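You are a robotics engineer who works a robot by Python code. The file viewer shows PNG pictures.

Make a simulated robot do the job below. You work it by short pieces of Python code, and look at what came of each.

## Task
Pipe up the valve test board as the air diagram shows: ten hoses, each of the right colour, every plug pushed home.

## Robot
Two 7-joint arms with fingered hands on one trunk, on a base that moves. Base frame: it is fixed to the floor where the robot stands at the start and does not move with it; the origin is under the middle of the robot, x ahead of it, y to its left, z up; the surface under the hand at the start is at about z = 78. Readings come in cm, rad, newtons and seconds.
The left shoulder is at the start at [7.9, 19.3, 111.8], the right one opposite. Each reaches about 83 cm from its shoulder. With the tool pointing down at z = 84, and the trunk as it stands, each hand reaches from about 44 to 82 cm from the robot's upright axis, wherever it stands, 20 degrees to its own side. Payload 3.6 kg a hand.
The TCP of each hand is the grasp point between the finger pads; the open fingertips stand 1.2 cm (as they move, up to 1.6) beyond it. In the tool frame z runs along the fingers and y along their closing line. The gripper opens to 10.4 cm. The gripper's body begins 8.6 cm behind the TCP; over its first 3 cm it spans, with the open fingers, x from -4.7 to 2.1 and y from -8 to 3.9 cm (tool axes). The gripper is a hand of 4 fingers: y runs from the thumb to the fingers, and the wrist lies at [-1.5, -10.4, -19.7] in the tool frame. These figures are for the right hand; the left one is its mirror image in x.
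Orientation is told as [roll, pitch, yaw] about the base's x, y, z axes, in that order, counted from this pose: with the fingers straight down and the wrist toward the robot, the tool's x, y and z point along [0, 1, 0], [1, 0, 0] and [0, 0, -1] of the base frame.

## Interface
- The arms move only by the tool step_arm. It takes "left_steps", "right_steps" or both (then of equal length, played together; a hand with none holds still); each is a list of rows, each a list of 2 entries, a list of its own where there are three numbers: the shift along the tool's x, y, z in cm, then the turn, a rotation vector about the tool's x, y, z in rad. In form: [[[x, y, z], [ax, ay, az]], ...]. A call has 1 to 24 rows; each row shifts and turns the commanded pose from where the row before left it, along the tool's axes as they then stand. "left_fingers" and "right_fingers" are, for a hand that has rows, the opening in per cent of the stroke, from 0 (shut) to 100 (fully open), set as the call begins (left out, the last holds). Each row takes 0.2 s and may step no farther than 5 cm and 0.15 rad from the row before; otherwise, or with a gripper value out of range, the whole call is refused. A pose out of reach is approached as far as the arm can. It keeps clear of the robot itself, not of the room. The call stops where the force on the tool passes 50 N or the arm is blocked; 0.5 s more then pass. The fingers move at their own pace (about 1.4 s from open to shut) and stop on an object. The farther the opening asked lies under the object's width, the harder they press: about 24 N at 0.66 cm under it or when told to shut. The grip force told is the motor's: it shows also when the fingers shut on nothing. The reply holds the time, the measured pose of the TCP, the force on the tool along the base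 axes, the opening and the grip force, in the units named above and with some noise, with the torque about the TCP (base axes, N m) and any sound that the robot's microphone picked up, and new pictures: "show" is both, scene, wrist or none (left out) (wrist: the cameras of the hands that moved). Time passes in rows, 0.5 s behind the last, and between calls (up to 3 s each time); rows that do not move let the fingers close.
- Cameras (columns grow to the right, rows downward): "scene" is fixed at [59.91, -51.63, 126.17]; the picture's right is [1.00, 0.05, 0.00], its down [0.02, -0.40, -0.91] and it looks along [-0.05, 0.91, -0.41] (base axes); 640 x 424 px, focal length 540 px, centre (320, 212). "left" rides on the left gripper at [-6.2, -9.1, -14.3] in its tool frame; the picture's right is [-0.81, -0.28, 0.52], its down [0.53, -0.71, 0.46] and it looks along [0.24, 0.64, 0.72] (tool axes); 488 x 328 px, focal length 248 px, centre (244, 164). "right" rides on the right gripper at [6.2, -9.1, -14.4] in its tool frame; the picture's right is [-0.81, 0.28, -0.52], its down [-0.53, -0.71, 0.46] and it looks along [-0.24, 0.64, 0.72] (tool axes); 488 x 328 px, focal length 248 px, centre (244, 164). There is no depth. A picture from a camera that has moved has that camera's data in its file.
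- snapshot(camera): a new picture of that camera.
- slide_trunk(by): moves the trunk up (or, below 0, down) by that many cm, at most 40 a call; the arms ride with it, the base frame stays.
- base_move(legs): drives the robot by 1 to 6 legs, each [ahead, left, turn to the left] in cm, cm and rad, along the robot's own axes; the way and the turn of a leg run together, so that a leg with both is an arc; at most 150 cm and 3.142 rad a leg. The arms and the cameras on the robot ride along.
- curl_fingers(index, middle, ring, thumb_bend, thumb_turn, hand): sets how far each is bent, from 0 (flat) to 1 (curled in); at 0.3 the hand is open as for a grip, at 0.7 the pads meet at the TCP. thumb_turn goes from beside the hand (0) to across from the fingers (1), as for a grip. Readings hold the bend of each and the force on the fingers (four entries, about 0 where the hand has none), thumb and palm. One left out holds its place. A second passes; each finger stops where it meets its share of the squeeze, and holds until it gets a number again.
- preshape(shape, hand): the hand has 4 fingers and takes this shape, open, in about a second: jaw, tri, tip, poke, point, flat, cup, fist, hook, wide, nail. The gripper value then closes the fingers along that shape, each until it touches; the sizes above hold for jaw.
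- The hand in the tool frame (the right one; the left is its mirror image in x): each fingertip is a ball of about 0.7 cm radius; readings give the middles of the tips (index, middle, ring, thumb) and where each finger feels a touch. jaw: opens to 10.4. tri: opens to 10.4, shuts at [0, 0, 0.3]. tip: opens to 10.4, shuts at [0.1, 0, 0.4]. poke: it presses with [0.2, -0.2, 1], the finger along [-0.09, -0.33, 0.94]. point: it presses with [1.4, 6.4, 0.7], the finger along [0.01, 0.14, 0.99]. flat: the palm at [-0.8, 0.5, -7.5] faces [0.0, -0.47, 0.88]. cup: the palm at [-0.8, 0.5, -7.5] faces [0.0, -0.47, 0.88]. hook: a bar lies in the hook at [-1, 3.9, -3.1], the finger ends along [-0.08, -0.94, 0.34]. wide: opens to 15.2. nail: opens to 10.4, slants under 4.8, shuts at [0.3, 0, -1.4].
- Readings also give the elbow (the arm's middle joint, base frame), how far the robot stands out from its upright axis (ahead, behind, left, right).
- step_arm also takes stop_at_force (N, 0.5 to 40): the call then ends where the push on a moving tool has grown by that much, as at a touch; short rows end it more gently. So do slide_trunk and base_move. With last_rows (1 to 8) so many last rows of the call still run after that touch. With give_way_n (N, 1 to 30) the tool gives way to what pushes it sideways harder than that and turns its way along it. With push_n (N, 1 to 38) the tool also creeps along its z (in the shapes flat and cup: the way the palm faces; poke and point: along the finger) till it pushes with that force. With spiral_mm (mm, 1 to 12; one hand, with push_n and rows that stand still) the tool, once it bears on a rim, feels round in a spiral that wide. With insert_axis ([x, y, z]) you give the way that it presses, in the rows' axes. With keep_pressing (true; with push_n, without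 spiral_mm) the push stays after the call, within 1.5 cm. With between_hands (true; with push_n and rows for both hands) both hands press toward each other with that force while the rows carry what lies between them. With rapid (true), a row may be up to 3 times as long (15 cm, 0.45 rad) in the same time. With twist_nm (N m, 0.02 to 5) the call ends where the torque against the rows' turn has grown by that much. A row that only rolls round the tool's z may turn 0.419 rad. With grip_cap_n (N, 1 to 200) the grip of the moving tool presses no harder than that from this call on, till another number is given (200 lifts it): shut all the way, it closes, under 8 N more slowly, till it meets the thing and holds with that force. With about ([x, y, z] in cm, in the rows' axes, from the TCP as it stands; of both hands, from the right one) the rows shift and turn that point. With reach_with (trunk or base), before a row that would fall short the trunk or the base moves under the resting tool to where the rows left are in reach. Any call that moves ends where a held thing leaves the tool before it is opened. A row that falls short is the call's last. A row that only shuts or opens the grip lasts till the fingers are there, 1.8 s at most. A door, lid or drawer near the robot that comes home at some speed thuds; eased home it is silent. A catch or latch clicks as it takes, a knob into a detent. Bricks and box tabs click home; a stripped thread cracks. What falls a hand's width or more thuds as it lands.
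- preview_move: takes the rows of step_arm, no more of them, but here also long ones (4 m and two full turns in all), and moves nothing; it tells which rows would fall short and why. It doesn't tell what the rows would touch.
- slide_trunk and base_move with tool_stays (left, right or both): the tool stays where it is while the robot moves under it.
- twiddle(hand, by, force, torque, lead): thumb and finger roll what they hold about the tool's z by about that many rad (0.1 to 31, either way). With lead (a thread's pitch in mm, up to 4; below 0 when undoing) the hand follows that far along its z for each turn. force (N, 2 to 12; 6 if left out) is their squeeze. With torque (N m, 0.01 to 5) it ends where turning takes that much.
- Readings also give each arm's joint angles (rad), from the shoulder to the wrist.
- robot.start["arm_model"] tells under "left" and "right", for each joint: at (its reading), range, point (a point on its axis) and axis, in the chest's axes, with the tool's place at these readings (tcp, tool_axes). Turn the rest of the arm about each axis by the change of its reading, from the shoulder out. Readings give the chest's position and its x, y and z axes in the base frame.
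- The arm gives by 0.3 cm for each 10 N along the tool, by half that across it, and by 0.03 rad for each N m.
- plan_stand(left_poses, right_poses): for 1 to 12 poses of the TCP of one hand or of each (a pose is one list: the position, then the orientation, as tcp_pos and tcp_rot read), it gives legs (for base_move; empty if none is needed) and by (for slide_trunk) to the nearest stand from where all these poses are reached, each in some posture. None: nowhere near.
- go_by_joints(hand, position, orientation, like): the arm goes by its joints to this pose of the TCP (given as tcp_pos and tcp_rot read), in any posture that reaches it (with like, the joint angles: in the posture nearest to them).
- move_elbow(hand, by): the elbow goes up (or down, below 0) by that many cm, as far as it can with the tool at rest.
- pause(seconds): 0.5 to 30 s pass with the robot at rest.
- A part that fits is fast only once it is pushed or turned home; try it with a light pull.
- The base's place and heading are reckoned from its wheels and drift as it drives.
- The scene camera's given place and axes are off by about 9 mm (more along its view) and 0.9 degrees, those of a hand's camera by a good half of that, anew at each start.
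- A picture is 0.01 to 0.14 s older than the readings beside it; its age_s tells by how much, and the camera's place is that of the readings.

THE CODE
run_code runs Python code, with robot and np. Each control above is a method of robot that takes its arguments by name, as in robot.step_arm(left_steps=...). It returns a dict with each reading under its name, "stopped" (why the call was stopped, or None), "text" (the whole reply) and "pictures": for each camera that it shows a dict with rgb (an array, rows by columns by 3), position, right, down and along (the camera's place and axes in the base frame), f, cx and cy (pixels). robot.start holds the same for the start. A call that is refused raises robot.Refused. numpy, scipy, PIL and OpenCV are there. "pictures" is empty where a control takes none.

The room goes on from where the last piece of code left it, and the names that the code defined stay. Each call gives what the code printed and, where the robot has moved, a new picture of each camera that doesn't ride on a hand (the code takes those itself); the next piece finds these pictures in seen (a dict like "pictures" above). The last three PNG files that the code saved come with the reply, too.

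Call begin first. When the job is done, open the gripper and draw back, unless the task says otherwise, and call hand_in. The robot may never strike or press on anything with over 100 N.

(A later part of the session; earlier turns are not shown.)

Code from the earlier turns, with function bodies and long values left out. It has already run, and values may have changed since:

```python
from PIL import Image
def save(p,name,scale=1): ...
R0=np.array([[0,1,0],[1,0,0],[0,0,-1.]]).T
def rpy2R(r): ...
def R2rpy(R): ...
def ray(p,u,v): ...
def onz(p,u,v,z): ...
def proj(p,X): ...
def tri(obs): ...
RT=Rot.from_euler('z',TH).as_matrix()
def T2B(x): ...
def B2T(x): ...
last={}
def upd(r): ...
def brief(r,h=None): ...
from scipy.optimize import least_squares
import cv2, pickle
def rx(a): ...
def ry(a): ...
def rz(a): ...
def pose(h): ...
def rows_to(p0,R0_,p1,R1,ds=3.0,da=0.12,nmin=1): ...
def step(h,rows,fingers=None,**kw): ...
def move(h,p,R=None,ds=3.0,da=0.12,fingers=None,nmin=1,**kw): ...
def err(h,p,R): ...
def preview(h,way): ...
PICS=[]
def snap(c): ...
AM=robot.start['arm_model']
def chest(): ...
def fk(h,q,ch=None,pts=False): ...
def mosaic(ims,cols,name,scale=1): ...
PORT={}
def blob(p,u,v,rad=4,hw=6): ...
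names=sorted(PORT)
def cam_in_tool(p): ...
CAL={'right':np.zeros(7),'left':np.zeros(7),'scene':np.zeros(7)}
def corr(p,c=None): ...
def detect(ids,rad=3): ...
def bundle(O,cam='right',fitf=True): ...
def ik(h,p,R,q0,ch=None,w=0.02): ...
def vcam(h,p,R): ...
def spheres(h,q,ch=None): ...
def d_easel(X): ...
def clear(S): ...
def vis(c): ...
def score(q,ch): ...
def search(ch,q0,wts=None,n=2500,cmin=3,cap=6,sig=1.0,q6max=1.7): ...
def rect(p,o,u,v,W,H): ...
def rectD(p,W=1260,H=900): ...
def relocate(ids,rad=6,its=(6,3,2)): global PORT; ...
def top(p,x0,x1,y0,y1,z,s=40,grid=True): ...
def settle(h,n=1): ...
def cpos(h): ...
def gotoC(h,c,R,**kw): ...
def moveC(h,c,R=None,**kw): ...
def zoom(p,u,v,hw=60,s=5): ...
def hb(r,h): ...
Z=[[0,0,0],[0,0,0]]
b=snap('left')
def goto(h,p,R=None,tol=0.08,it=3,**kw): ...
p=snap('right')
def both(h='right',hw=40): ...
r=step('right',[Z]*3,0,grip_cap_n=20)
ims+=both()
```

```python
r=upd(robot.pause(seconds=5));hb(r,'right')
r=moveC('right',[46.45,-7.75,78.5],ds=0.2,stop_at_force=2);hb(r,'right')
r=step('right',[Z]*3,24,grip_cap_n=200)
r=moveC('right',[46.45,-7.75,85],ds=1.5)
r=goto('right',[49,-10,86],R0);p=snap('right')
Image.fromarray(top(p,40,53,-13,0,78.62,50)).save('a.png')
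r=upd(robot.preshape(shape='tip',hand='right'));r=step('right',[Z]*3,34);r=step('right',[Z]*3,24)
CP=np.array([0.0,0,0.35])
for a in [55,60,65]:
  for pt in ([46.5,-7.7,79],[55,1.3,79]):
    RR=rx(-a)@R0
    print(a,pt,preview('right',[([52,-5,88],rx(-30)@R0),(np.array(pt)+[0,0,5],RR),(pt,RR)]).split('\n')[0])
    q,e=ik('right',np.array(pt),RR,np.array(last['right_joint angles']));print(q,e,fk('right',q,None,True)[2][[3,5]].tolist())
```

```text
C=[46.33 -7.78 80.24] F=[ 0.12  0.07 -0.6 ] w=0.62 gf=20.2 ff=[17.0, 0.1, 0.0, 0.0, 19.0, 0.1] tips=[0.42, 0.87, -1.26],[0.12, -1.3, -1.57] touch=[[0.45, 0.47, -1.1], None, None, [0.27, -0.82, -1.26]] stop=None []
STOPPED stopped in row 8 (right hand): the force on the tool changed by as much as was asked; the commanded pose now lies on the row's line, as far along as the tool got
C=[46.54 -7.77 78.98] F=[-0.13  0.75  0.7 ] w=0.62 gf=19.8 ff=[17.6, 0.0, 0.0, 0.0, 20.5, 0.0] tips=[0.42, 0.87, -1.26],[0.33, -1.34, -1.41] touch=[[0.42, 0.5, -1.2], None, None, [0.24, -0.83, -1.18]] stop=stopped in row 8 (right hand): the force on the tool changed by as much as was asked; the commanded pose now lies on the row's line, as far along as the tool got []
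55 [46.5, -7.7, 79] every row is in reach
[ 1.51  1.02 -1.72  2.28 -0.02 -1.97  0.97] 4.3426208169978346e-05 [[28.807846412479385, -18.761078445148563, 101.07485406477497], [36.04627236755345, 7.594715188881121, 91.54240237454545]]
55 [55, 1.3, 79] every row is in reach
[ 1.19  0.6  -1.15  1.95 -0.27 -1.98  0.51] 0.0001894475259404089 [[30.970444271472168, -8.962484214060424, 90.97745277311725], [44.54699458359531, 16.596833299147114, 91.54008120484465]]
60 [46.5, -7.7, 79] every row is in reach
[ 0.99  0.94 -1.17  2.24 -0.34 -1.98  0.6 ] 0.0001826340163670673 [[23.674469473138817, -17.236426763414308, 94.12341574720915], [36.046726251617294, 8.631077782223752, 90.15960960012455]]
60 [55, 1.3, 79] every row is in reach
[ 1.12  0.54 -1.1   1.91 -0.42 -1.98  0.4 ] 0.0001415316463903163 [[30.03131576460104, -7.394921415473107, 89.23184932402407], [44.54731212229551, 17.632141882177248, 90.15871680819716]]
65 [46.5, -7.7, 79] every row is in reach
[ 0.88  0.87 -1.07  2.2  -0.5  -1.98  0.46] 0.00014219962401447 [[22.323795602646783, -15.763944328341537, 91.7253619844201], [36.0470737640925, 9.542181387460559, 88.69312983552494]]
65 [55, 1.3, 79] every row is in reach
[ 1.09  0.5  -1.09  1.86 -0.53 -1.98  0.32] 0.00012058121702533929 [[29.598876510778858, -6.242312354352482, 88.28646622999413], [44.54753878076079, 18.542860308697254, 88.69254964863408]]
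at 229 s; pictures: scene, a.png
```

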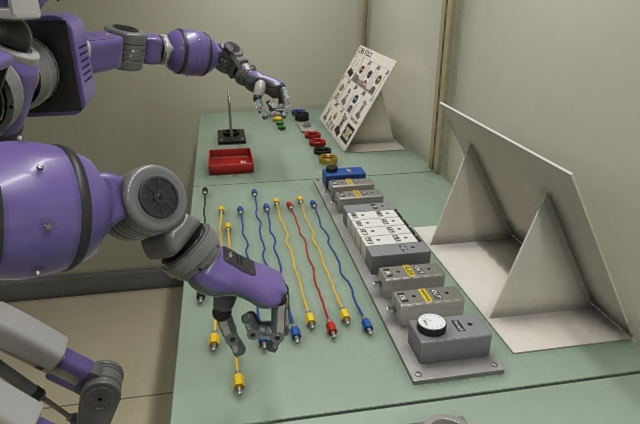

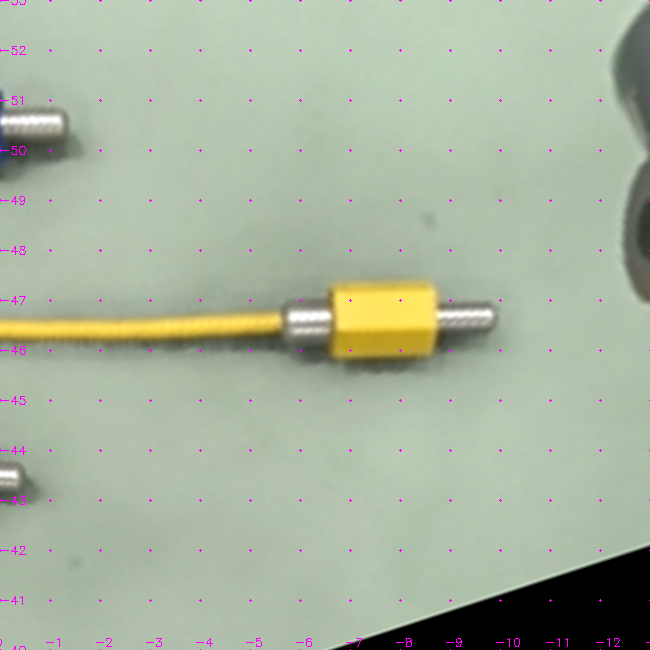

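```python
Rs=rx(-62)@R0
r=goto('right',[52,-5,88],rx(-30)@R0)
r=gotoC('right',[46.62,-7.55,85],Rs);brief(r,'right')
S_=spheres('right',last['right_joint angles']);print(np.c_[S_[9:19,:3],S_[9:19,2]-S_[9:19,3]])
ims=both();save(snap('right'),'b.png',2)
mosaic(ims,2,'a.png')
```

```text
t=236.0 stopped=None
 right: T=[46.59 -7.18 85.35] rot=[-1.08 -0.    0.24] F=[-0.63 -0.05  0.3 ] w=2.48 gf=0.1 q=[ 2.29  0.7  -2.52  2.37  0.51 -2.01  1.46]
[[ 43.55   1.42  91.29  87.29]
 [ 39.54   5.24  93.66  89.16]
 [ 36.14   9.39  95.87  90.37]
 [ 37.43   8.31  86.58  84.08]
 [ 38.64 -12.55 114.58 107.58]
 [ 38.13  -8.16 110.84 104.84]
 [ 37.62  -3.76 107.1  101.1 ]
 [ 37.11   0.63 103.36  96.86]
 [ 36.6    5.02  99.62  93.12]
 [ 36.08   9.41  95.88  90.38]]
at 236 s; pictures: scene, b.png, a.png
```

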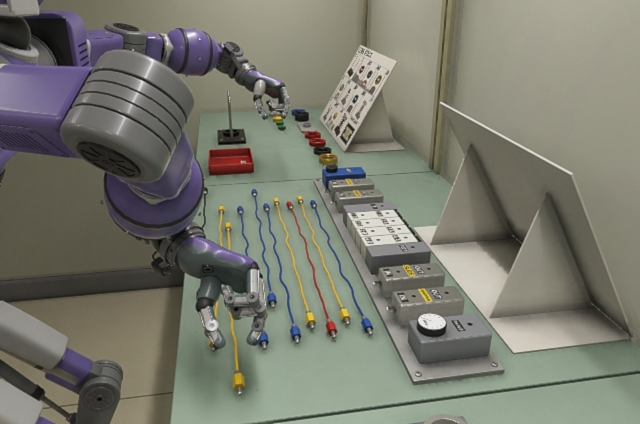

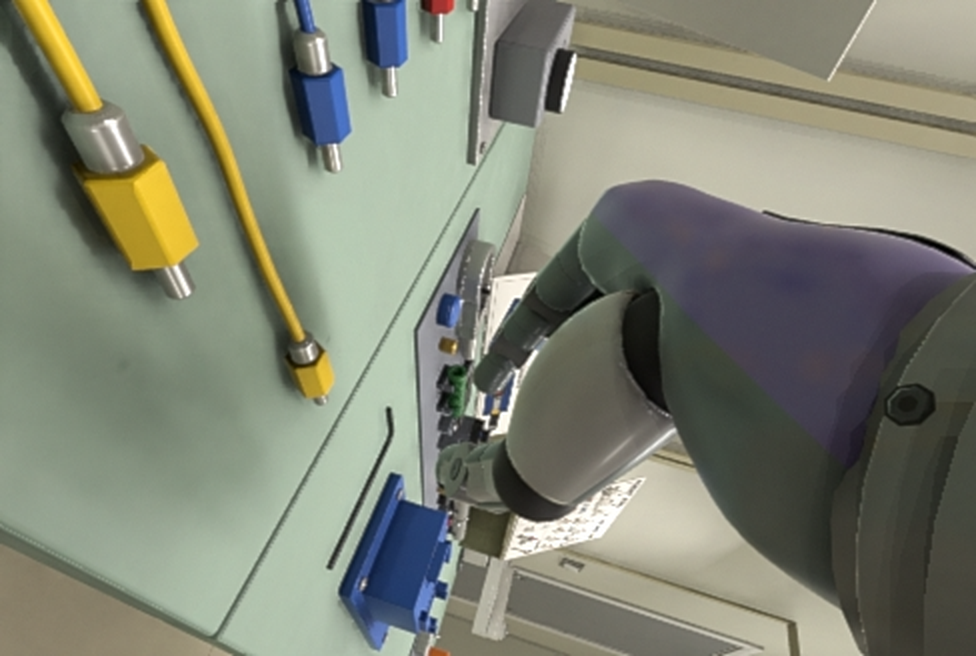

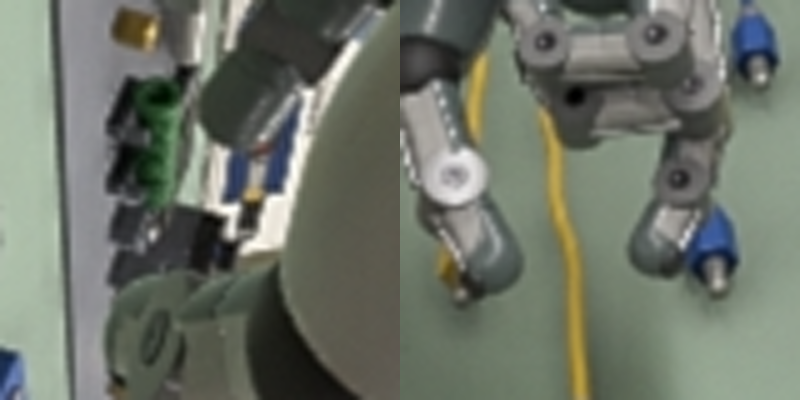

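```python
r=moveC('right',[46.62,-7.55,81],ds=0.5,stop_at_force=3)
r=gotoC('right',[46.62,-7.55,80.6],Rs);brief(r,'right')
r=moveC('right',[46.62,-7.55,78.4],ds=0.2,stop_at_force=3);hb(r,'right');ims=both()
s=snap('scene');save({'rgb':s['rgb'][230:424,100:330]},'b.png',5)
mosaic(ims,2,'a.png')
```

```text
t=240.3 stopped=None
 right: T=[46.73 -7.17 80.75] rot=[-1.08 -0.    0.23] F=[-0.33 -0.54 -0.6 ] w=2.48 gf=0.0 q=[ 2.13  0.65 -2.52  2.24  0.44 -1.98  1.52]
STOPPED stopped in row 11 (right hand): the force on the tool changed by as much as was asked; the commanded pose now lies on the row's line, as far along as the tool got
C=[46.67 -7.59 78.61] F=[-0.61  0.04  2.7 ] w=2.33 gf=0.0 ff=[1.8, 0.0, 0.0, 0.1, 1.2, 0.0] tips=[0.01, 1.99, 0.39],[-0.02, -1.98, 0.26] touch=[[0.37, 2.16, 1.11], None, None, [0.4, -2.32, 1.09]] stop=stopped in row 11 (right hand): the force on the tool changed by as much as was asked; the commanded pose now lies on the row's line, as far along as the tool got []
at 243 s; pictures: scene, b.png, a.png
```

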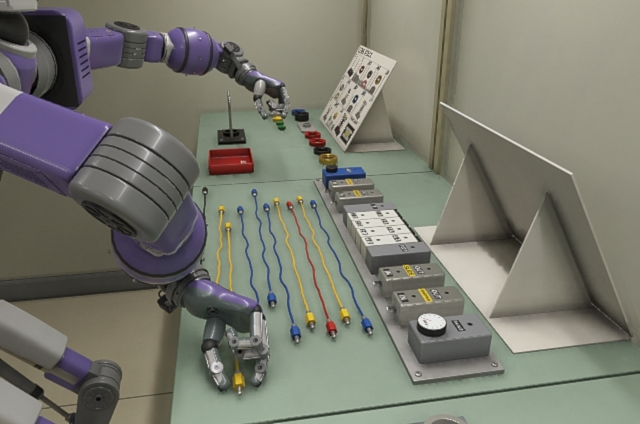

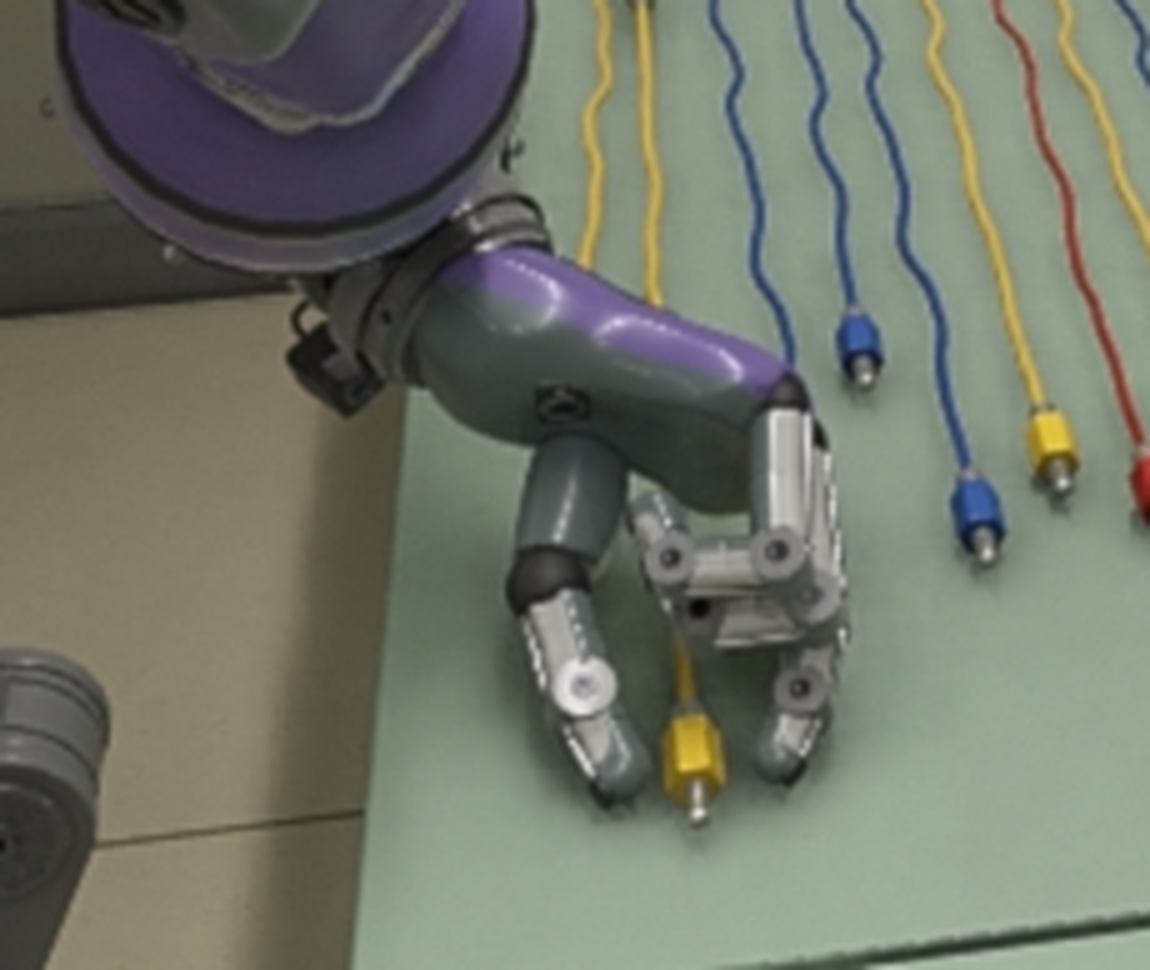

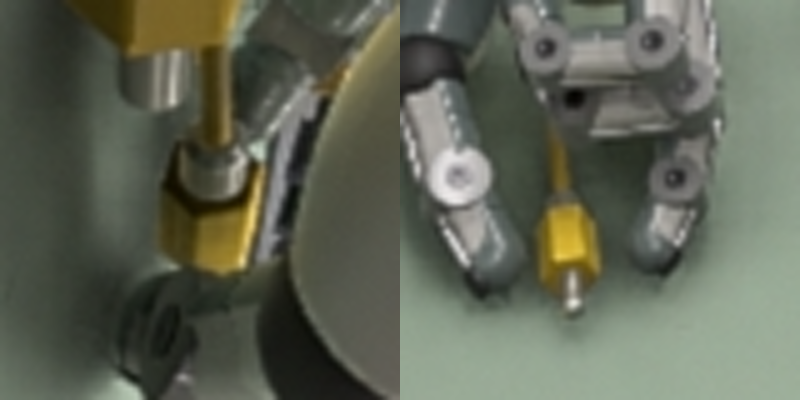

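```python
r=moveC('right',[46.55,-7.55,78.62],ds=0.2)
r=step('right',[Z]*3,0,grip_cap_n=8);hb(r,'right');ims=both()
r=moveC('right',cpos('right')+[0,0,1.2],ds=0.4);hb(r,'right');ims+=both()
r=step('right',[Z]*3,0,grip_cap_n=24);hb(r,'right');ims+=both()
r=upd(robot.pause(seconds=5));hb(r,'right');ims+=both()
mosaic(ims[0::2]+ims[1::2],4,'a.png')
```

```text
C=[46.64 -7.59 78.68] F=[ 0.95 -0.33  3.3 ] w=0.82 gf=8.2 ff=[9.8, 0.1, 0.0, 0.0, 6.1, 0.1] tips=[-0.06, 1.28, 0.43],[0.0, -1.23, 0.3] touch=[[0.08, 0.93, 0.67], None, None, [0.12, -0.73, 0.32]] stop=None []
C=[46.43 -7.58 79.84] F=[ 0.37 -0.19 -0.7 ] w=0.76 gf=3.1 ff=[3.7, 0.0, 0.0, 0.1, 3.8, 0.0] tips=[0.12, 1.22, 0.52],[0.0, -1.23, 0.3] touch=[[-0.17, 0.73, 0.41], None, None, [0.21, -0.82, 0.39]] stop=None []
C=[46.44 -7.58 79.84] F=[-0.53 -0.49 -1.1 ] w=0.61 gf=10.7 ff=[10.2, 0.0, 0.0, 0.1, 10.1, 0.0] tips=[0.06, 1.11, 0.48],[-0.04, -1.25, 0.3] touch=[[-0.04, 0.73, 0.34], None, None, [0.21, -0.75, 0.39]] stop=None []
C=[46.44 -7.58 79.84] F=[ 0.2  -0.46 -0.4 ] w=0.53 gf=10.6 ff=[10.1, 0.0, 0.0, 0.0, 10.2, 0.0] tips=[0.15, 1.01, 0.59],[0.03, -1.17, 0.22] touch=[[0.04, 0.67, 0.39], None, None, [0.3, -0.69, 0.38]] stop=None []
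at 253 s; pictures: scene, a.png
```

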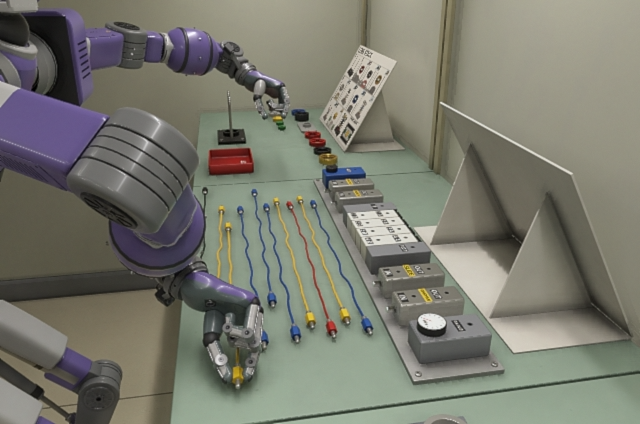

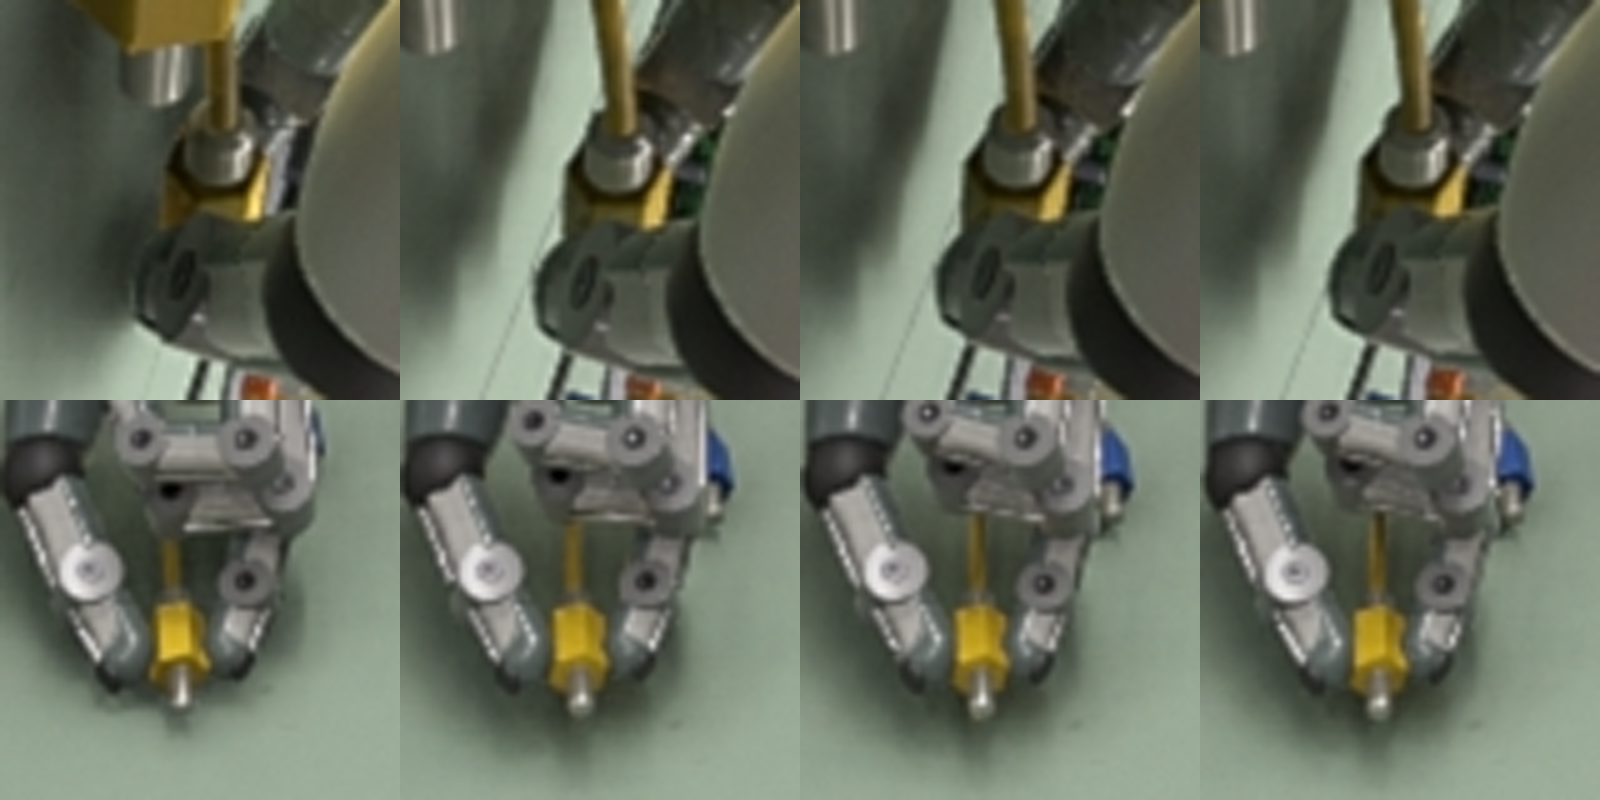

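```python
ims=[]
for k in range(4):
    if k==2: r=step('right',[Z]*3,0,grip_cap_n=200);hb(r,'right')
    r=upd(robot.pause(seconds=6));hb(r,'right');ims+=both()
mosaic(ims[0::2]+ims[1::2],4,'a.png')
```

```text
C=[46.44 -7.58 79.84] F=[-0.36 -0.63  0.3 ] w=0.57 gf=10.4 ff=[10.2, 0.1, 0.0, 0.1, 10.2, 0.1] tips=[0.15, 1.01, 0.59],[0.03, -1.17, 0.22] touch=[[0.11, 0.73, 0.49], None, None, [0.22, -0.7, 0.32]] stop=None []
C=[46.44 -7.58 79.84] F=[-0.88  0.62 -0.3 ] w=0.57 gf=10.8 ff=[10.2, 0.0, 0.1, 0.0, 10.3, 0.1] tips=[0.15, 1.01, 0.59],[0.03, -1.17, 0.22] touch=[[0.07, 0.74, 0.38], None, None, [0.21, -0.7, 0.39]] stop=None []
C=[46.44 -7.58 79.84] F=[-0.46 -0.2  -0.7 ] w=0.57 gf=10.4 ff=[10.2, 0.1, 0.0, 0.0, 10.1, 0.1] tips=[0.15, 1.01, 0.59],[0.03, -1.17, 0.22] touch=[[0.07, 0.71, 0.41], None, None, [0.23, -0.69, 0.41]] stop=None []
C=[46.44 -7.58 79.84] F=[-0.41 -0.   -0.3 ] w=0.57 gf=10.6 ff=[10.1, 0.0, 0.0, 0.1, 10.2, 0.0] tips=[0.15, 1.01, 0.59],[0.03, -1.17, 0.22] touch=[[0.04, 0.8, 0.42], None, None, [0.16, -0.68, 0.37]] stop=None []
C=[46.44 -7.58 79.84] F=[-0.02 -0.92 -0.1 ] w=0.57 gf=11.1 ff=[10.2, 0.0, 0.0, 0.1, 10.2, 0.0] tips=[0.15, 1.01, 0.59],[0.03, -1.17, 0.22] touch=[[0.13, 0.73, 0.44], None, None, [0.21, -0.68, 0.38]] stop=None []
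at 277 s; pictures: scene, a.png
```

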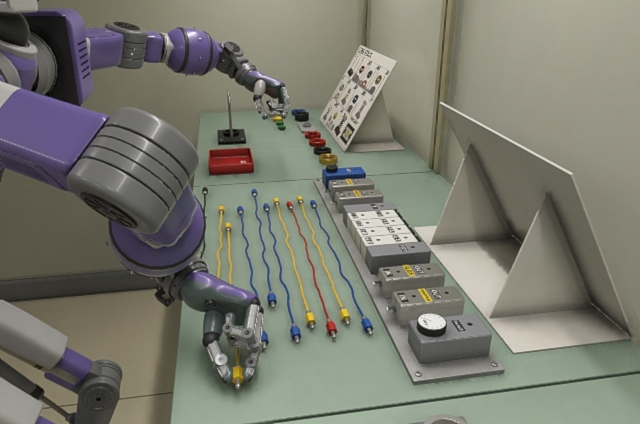

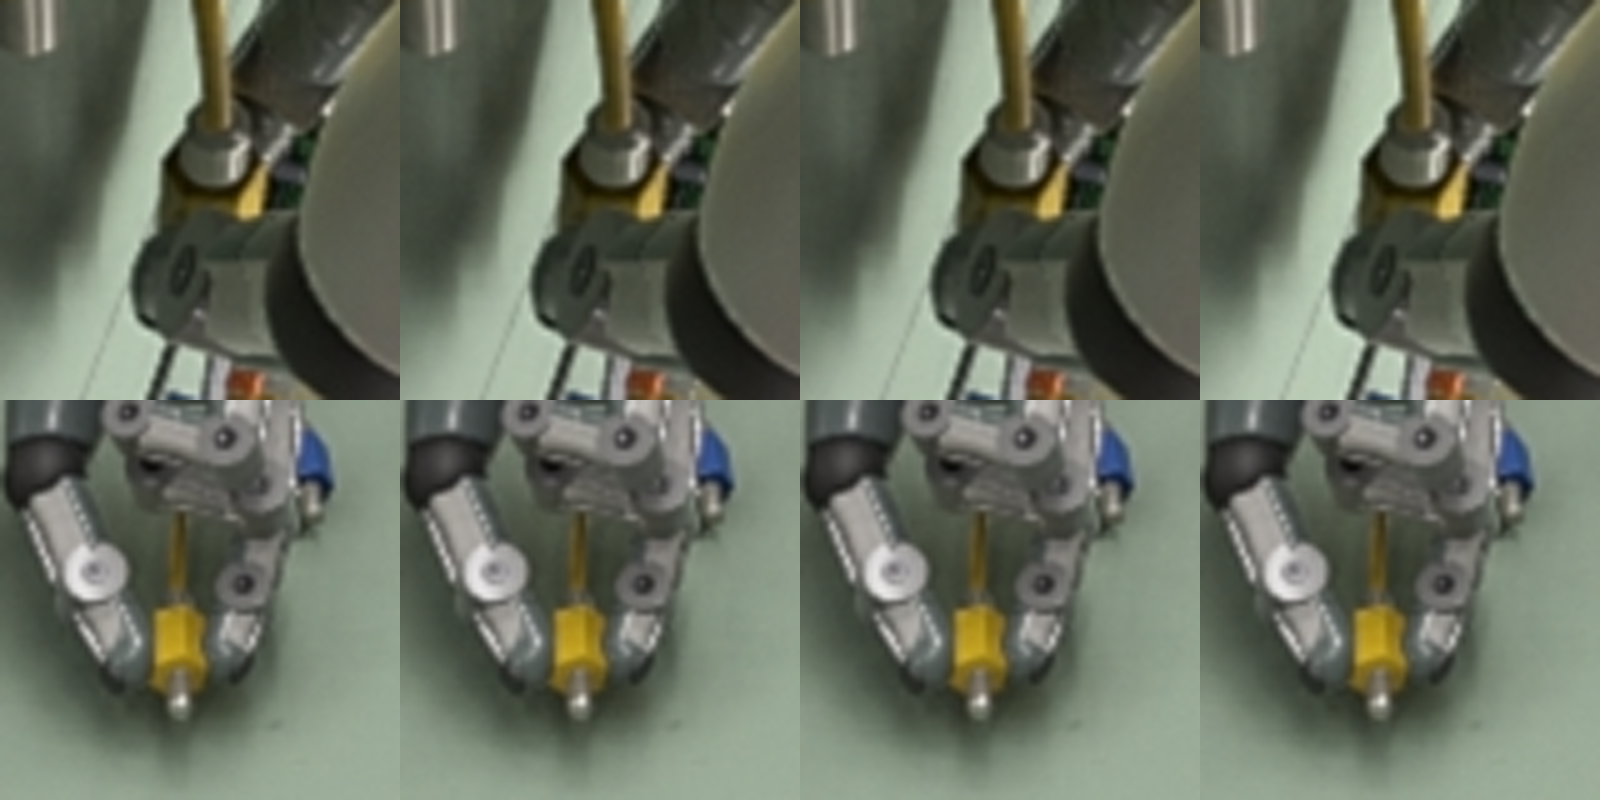

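```python
# scene camera calibration on ports
s=snap('scene')
def fitcam(ps,O,cam,prior=(1.5,0.03,0.01)):
    keys=list(O)
    def f(c):
        Q={i:corr(PICS[i],c) for i in set(k[0] for k in keys)}
        return np.r_[np.ravel([proj(Q[i],PORT[n])-O[(i,n)] for i,n in keys]),0.3*c[:3]/prior[0],0.3*c[3:6]/prior[1],0.3*c[6]/prior[2]]
    sol=least_squares(f,CAL[cam],loss='soft_l1',f_scale=0.4);CAL[cam]=sol.x
    res=sol.fun[:-7].reshape(-1,2);print(cam,len(keys),np.sqrt((res**2).mean()),np.round(sol.x,4).tolist());return keys,res
im=cv2.resize(np.asarray(s['rgb']).astype(np.uint8)[150:380,310:510],None,fx=5,fy=5,interpolation=cv2.INTER_CUBIC)
for n in names:
    u,v=proj(s,PORT[n]);cv2.circle(im,(int((u-310)*5),int((v-150)*5)),3,(255,0,0),-1)
Image.fromarray(im).save('b.png')
r=moveC('right',[46.5,-4,83],rx(-35)@R0,ds=1.5)
r=gotoC('right',[46.5,3,86],rx(28)@R0);hb(r,'right');brief(r,'right')
ims=both();mosaic(ims,2,'a.png',1.5)
```

```text
C=[46.53  3.02 85.97] F=[ 0.1  -0.85 -0.3 ] w=0.61 gf=11.3 ff=[10.8, 0.0, 0.0, 0.0, 10.8, 0.0] tips=[0.08, 1.16, 0.48],[0.1, -1.14, 0.27] touch=[[-0.02, 0.57, 0.45], None, None, [0.16, -0.66, 0.4]] stop=None []
t=282.5 stopped=None
 right: T=[46.53  2.86 86.28] rot=[ 0.48 -0.    0.24] F=[ 0.1  -0.85 -0.3 ] w=0.61 gf=11.3 q=[ 2.16  1.64 -2.    2.37  1.   -0.55  1.12]
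at 283 s; pictures: scene, b.png, a.png
```

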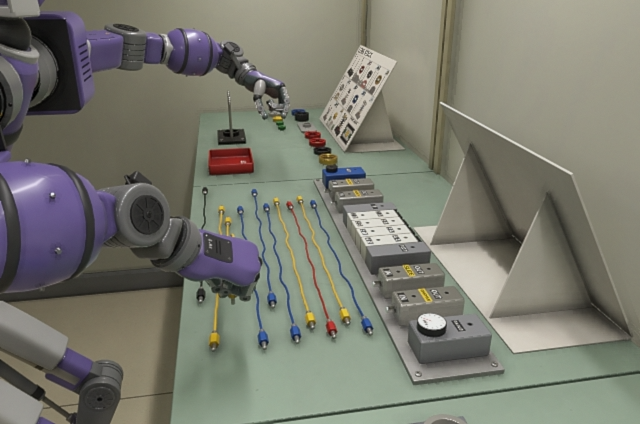

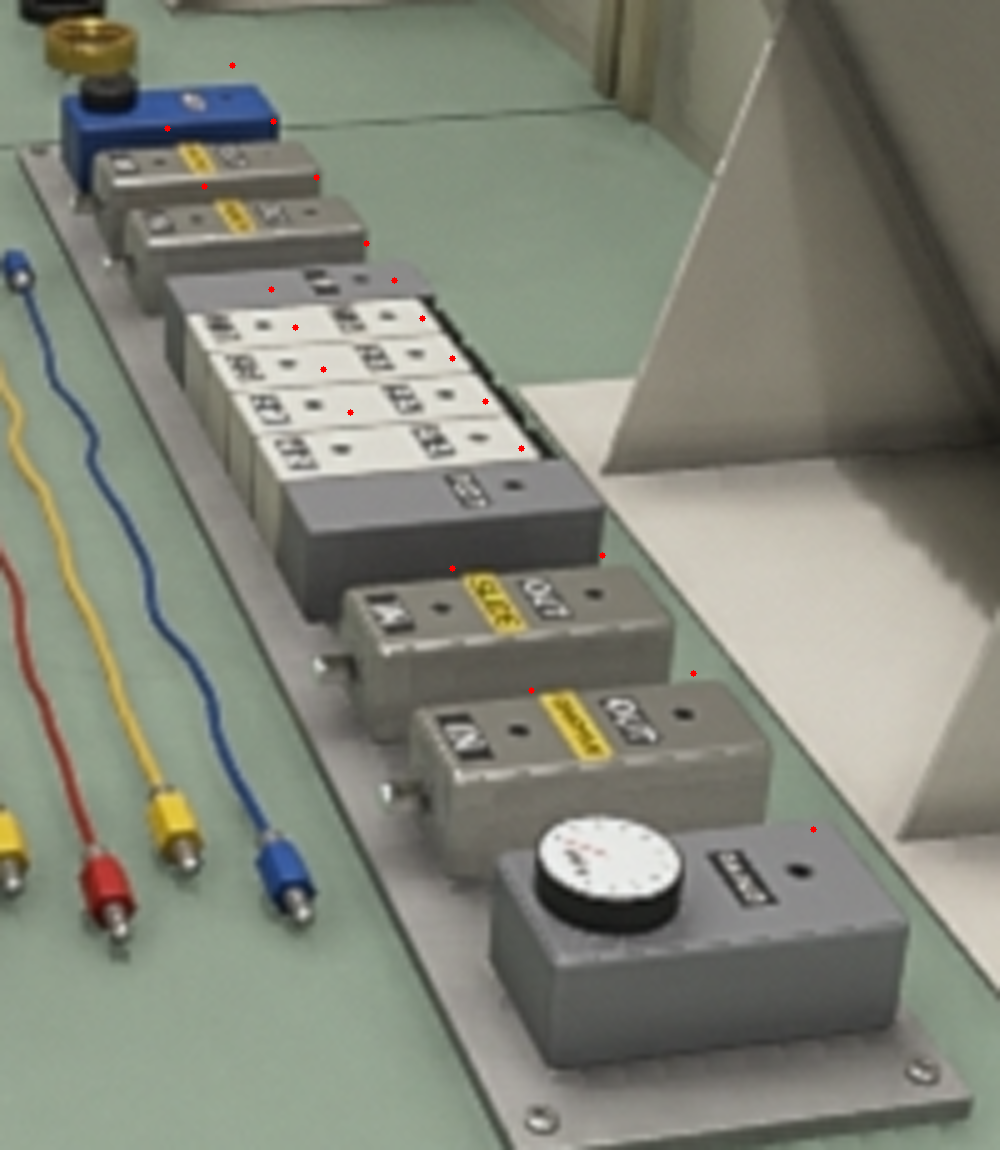

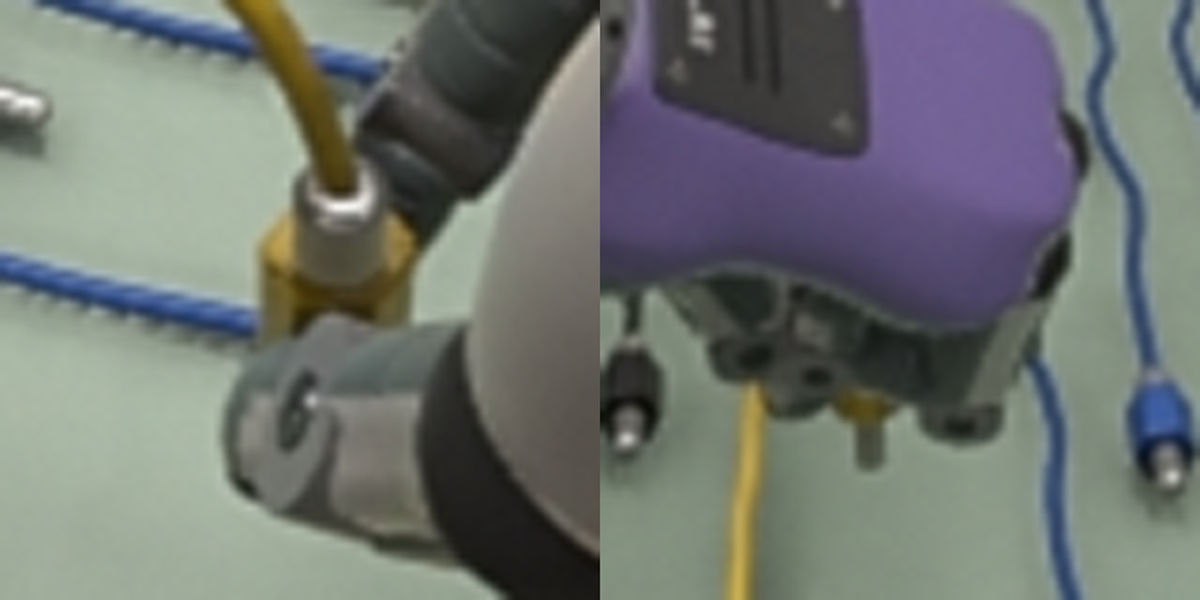

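```python
sc=dict(AIR=(226,97),SHI=(160,161),PUO=(310,211),PUI=(196,219),P=(361,279),A1=(387,315),B1=(263,324),A2=(415,354),B2=(287,364),A3=(446,394),B3=(314,405),A4=(479,437),B4=(342,449),TEST=(514,485),SLO=(595,594),SLI=(442,608),GRO=(683,713),GRI=(519,730),GAU=(799,870))
SC_OBS={n:np.array([310+(u+.5)/5,150+(v+.5)/5]) for n,(u,v) in sc.items()}
keys,res=fitcam(None,{(s['id'],n):v for n,v in SC_OBS.items()},'scene')
r=goto('left',[55,66,104],R0);brief(r,'left')
qm,e=ik('left',np.array([55,66,104.]),R0,np.array([2.1,1.0,-1.4,1.7,1.3,-1.3,0.7]));print(qm,e,fk('left',qm,None,True)[2][3],B2T(last['left_elbow']))
print(AM['left']['axis'])
```

```text
scene 19 0.14553777317426225 [0.5761, -0.2928, -1.1322, 0.0103, -0.0018, 0.0003, 0.0178]
t=285.0 stopped=None
 left: T=[ 55.01  66.03 103.98] rot=[-0.   -0.    0.23] F=[-0.59  0.96  0.1 ] w=3.1 gf=0.0 q=[-0.48  1.65  1.4   1.88  1.48 -1.3   0.4 ]
[ 2.21  1.49 -1.28  1.88  1.45 -1.34  0.4 ] 1.2224976086774431e-05 [ 18.87  75.68 113.19] [ 18.56  76.05 114.17]
[[0.0, -1.0, 0.0], [0.8668, 0.0, 0.4986], [-0.0763, -0.9882, 0.1326], [0.995, -0.084, -0.0539], [-0.0202, 0.3587, -0.9332], [-0.1382, -0.9255, -0.3527], [-0.9312, 0.0001, 0.3645]]
at 285 s; pictures: scene
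```

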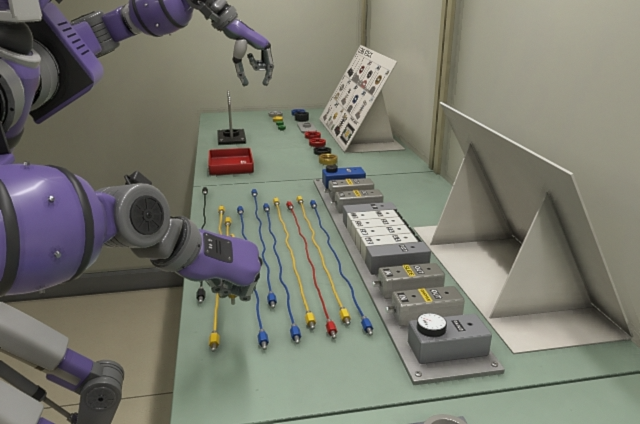

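```python
def gbj(h,p,R,like):
    return upd(robot.go_by_joints(hand=h,position=T2B(p).tolist(),orientation=R2rpy(RT@R).tolist(),like=list(map(float,like))))
r=gbj('left',[55,66,104],R0,qm);brief(r,'left')
n0=len(PICS)
for pp,RR in [([68,62,91],R0),([68,46,91],R0),([66,50,92],rx(-30)@R0),([66,42,92],rx(30)@rz(-15)@R0),([68,32,91],rz(-15)@R0),([66,34,92],ry(-25)@rz(-20)@R0),([66,30,91],rx(-25)@rz(-15)@R0)]:
    r=goto('left',pp,RR);r=settle('left',1);brief(r,'left');snap('left')
LCAL=list(range(n0,len(PICS)))
mosaic([PICS[i]['rgb'] for i in LCAL],3,'a.png',1.2)
O=detect(LCAL,6);keys,res=fitcam(None,O,'left')
O=detect(LCAL,3);keys,res=fitcam(None,O,'left')
for i in LCAL:
    rr=np.array([r for k,r in zip(keys,res) if k[0]==i])
    if len(rr):print(i,len(rr),rr.mean(0),rr.std(0))
```

```text
t=289.9 stopped=None
 left: T=[ 55.03  65.93 103.94] rot=[0.   0.   0.24] F=[ 0.03 -0.73 -0.2 ] w=3.1 gf=0.1 q=[-0.8   1.66  1.76  1.88  1.46 -1.35  0.41]
t=294.2 stopped=None
 left: T=[68.   62.09 91.04] rot=[ 0.   -0.    0.23] F=[-0.08  0.53  0.8 ] w=3.1 gf=0.0 q=[-0.85  2.02  1.31  1.52  1.36 -0.88  0.5 ]
t=297.8 stopped=None
 left: T=[68.   46.   90.98] rot=[ 0.   -0.    0.24] F=[-0.37  1.02  0.1 ] w=3.1 gf=0.0 q=[-0.81  2.29  1.27  1.71  1.13 -1.01  1.04]
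t=301.6 stopped=None
 left: T=[66.15 49.99 91.88] rot=[-0.52 -0.    0.23] F=[-0.16 -0.68  0.3 ] w=3.1 gf=0.0 q=[-0.91  2.    1.32  1.65  1.71 -0.61  0.61]
t=306.4 stopped=None
 left: T=[66.01 42.02 92.  ] rot=[0.51 0.13 0.  ] F=[0.28 0.75 0.2 ] w=3.1 gf=0.0 q=[-0.82  2.56  1.32  1.73  1.   -1.42  0.79]
t=310.0 stopped=None
 left: T=[68.18 31.99 91.05] rot=[-0.    0.   -0.03] F=[-0.48 -0.3   0.4 ] w=3.1 gf=0.0 q=[-1.02  2.56  1.55  1.62  1.08 -1.11  0.9 ]
t=313.2 stopped=None
 left: T=[66.05 33.82 92.01] rot=[ 0.16 -0.41 -0.15] F=[-0.84 -0.52 -0.4 ] w=3.1 gf=0.1 q=[-0.89  2.38  1.22  2.04  0.39 -0.97  1.4 ]
t=316.1 stopped=None
 left: T=[65.98 30.04 90.99] rot=[-0.43 -0.11 -0.  ] F=[ 0.39 -0.09 -0.3 ] w=3.1 gf=0.0 q=[-0.9   2.4   1.24  1.75  1.16 -0.53  1.18]
left 71 0.6609871341970539 [0.0138, 0.042, 0.2193, 0.0015, -0.0026, -0.0019, 0.0153]
left 76 0.6772831032628637 [0.0437, 0.0074, 0.3111, 0.0005, -0.0034, -0.0012, 0.0127]
114 6 [-0.08 -0.62] [0.3  0.15]
115 11 [0.57 0.49] [0.36 0.3 ]
116 12 [ 0.81 -0.67] [0.39 0.19]
117 8 [-0.72 -0.55] [0.18 0.25]
118 12 [0.14 1.35] [0.33 0.44]
119 15 [-0.21  0.05] [0.2  0.45]
120 12 [-0.41 -0.04] [0.32 0.4 ]
at 316 s; pictures: scene, a.png
```

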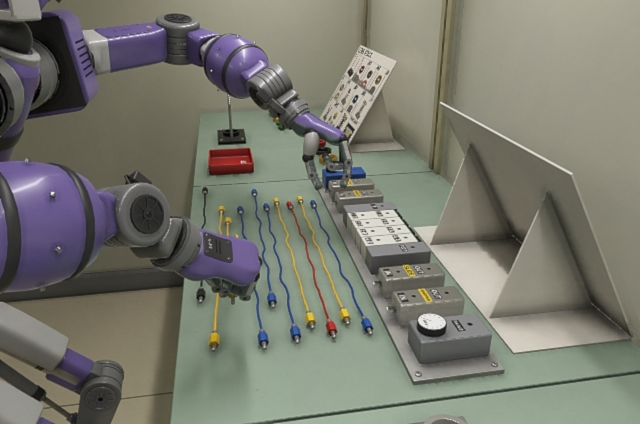

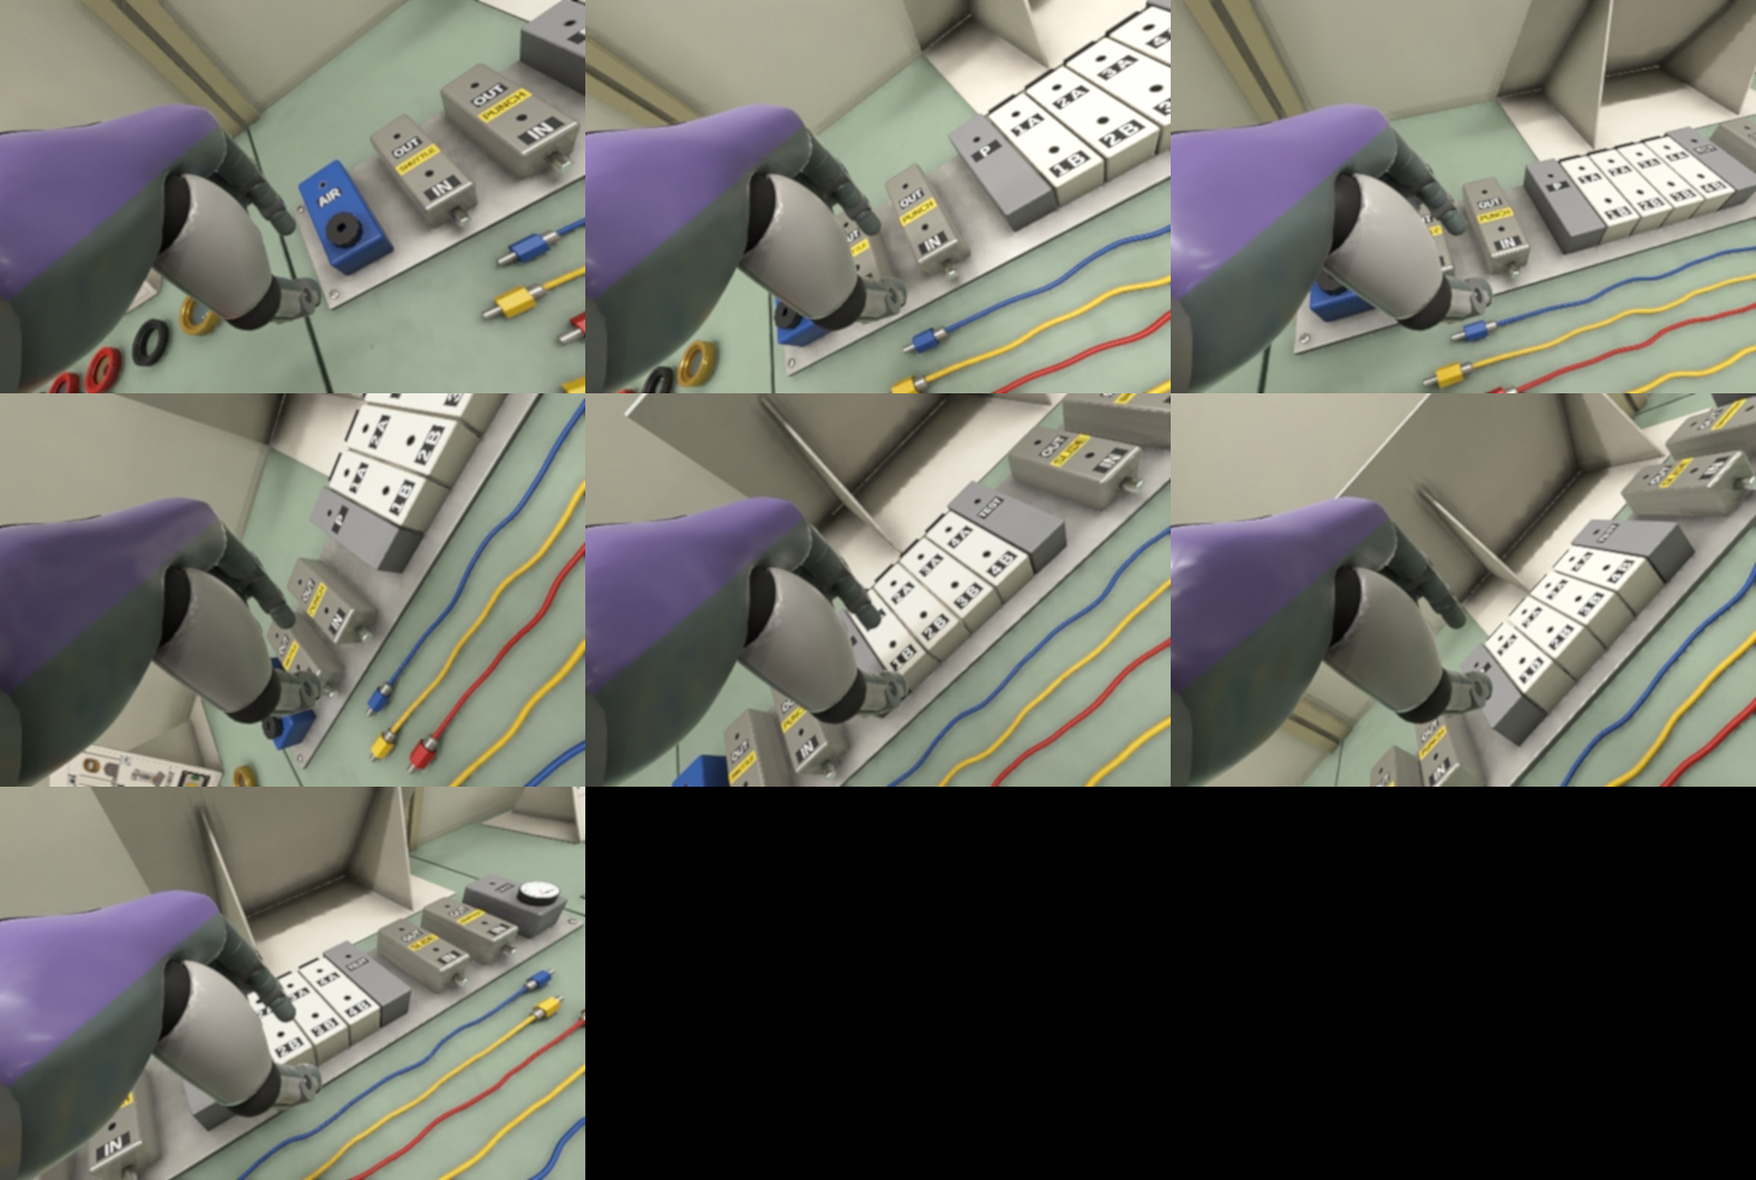

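```python
r=goto('left',[55,66,106],R0)
qm,e=ik('left',np.array([58,52,106.]),R0,np.array([2.1,0.9,-1.4,1.7,1.3,-1.3,0.7]));print(qm,e)
try:
    r=gbj('left',[58,52,106],R0,qm);brief(r,'left');print(r['text'].split('\n')[-3:])
except robot.Refused as ex: print(ex)
hb(r,'right')
```

```text
[ 2.27  1.16 -1.29  1.99  1.32 -1.49  0.81] 1.005645794465246e-05
t=326.2 stopped=None
 left: T=[ 58.05  51.99 105.99] rot=[-0.01 -0.    0.23] F=[-0.36 -0.22 -0.7 ] w=3.1 gf=0.1 q=[ 2.17  1.15 -1.18  2.    1.3  -1.52  0.8 ]
['stands out: [56.9, 27.2, 53.8, 57.3]', 'chest position: [5.77, 27.71, 113.33]', 'chest axes: [[0.83, 0.2017, -0.52], [-0.2361, 0.9717, 0.0], [0.5053, 0.1227, 0.8542]]']
C=[46.56  2.84 85.88] F=[ 0.15 -0.65 -0.1 ] w=0.68 gf=11.3 ff=[11.1, 0.0, 0.0, 0.1, 11.1, 0.0] tips=[0.07, 1.11, 0.42],[0.02, -1.13, 0.31] touch=[[-0.03, 0.74, 0.39], None, None, [0.05, -0.61, 0.32]] stop=None []
at 326 s; pictures: scene
```

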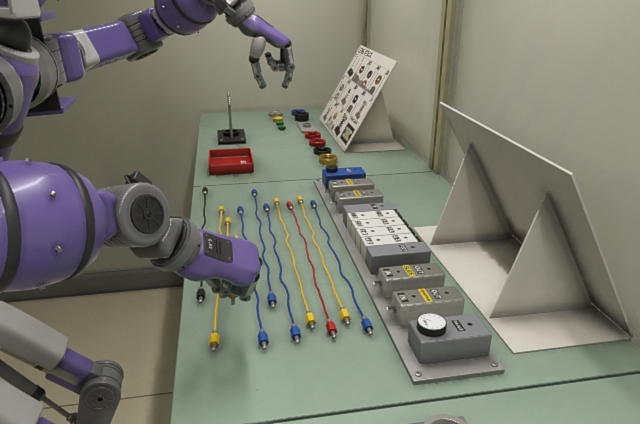

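```python
r=goto('left',[50,24,90],rx(-40)@rz(-20)@R0);brief(r,'left')
r=gotoC('right',[46.5,3,81.0],rx(28)@R0)
def three(h='right',hw=30):
    o='left' if h=='right' else 'right';out=[]
    for c in (h,o,'scene'):
        a=snap(c);u,v=proj(corr(a),cpos(h)-[0,0,0.8*(c!=h)]);w=hw if c!=h else 40
        out.append(zoom(a,u,v,w,180/w))
    return out
ims=three()
r=moveC('right',[46.5,3,79.6],ds=0.15,stop_at_force=2);hb(r,'right')
z0=cpos('right')[2]
for k in range(5):
    r=step('right',rows_to(*pose('right'),pose('right')[0]-[0,0,0.15],pose('right')[1])+[Z]*3);hb(r,'right')
    if k==2: ims+=three()
    if B2T(r['right_force'])[2]>14:break
ims+=three()
mosaic(ims,3,'a.png')
```

```text
t=331.6 stopped=None
 left: T=[50.05 24.16 89.97] rot=[-0.67 -0.22 -0.03] F=[-0.19 -0.37  0.1 ] w=3.1 gf=0.1 q=[ 1.49  0.91 -1.28  2.33  0.52 -0.74  1.49]
STOPPED stopped in row 10 (right hand): the force on the tool changed by as much as was asked; the commanded pose now lies on the row's line, as far along as the tool got
C=[46.56  3.2  79.99] F=[-0.14 -0.17  1.8 ] w=0.55 gf=13.0 ff=[13.4, 0.0, 0.1, 0.0, 13.1, 0.0] tips=[0.26, 1.16, 0.44],[-0.16, -1.17, 0.22] touch=[[0.22, 0.7, 0.34], None, None, [0.01, -0.58, 0.29]] stop=stopped in row 10 (right hand): the force on the tool changed by as much as was asked; the commanded pose now lies on the row's line, as far along as the tool got []
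C=[46.4   2.98 79.97] F=[0.39 0.32 2.6 ] w=0.52 gf=23.9 ff=[22.9, 0.0, 0.0, 0.0, 22.4, 0.0] tips=[0.08, 1.11, 0.56],[0.15, -1.13, 0.2] touch=[[-0.02, 0.67, 0.42], None, None, [0.08, -0.6, 0.25]] stop=None []
C=[46.46  3.01 79.96] F=[ 0.66 -0.26  5.5 ] w=0.53 gf=23.8 ff=[25.2, 0.1, 0.0, 0.1, 25.5, 0.1] tips=[0.08, 1.11, 0.56],[0.19, -0.97, 0.16] touch=[[0.06, 0.71, 0.39], None, None, [0.28, -0.66, 0.33]] stop=None []
C=[46.48  3.04 79.94] F=[-0.09 -1.21  8.2 ] w=0.52 gf=24.0 ff=[25.2, 0.1, 0.0, 0.1, 26.2, 0.0] tips=[0.18, 1.06, 0.46],[0.19, -0.97, 0.16] touch=[[0.08, 0.69, 0.39], None, None, [0.21, -0.62, 0.27]] stop=None []
C=[46.52  2.97 79.99] F=[ 0.42 -0.41 10.9 ] w=0.53 gf=24.3 ff=[25.9, 0.0, 0.0, 0.0, 26.3, 0.0] tips=[0.18, 1.06, 0.46],[0.19, -0.97, 0.16] touch=[[0.13, 0.74, 0.45], None, None, [0.23, -0.59, 0.3]] stop=None []
C=[46.54  2.96 79.95] F=[-0.68  0.16 15.  ] w=0.53 gf=24.3 ff=[25.9, 0.0, 0.1, 0.0, 27.9, 0.2] tips=[0.18, 1.06, 0.46],[0.19, -0.97, 0.16] touch=[[0.05, 0.76, 0.44], None, None, [0.21, -0.58, 0.31]] stop=None []
at 341 s; pictures: scene, a.png
```

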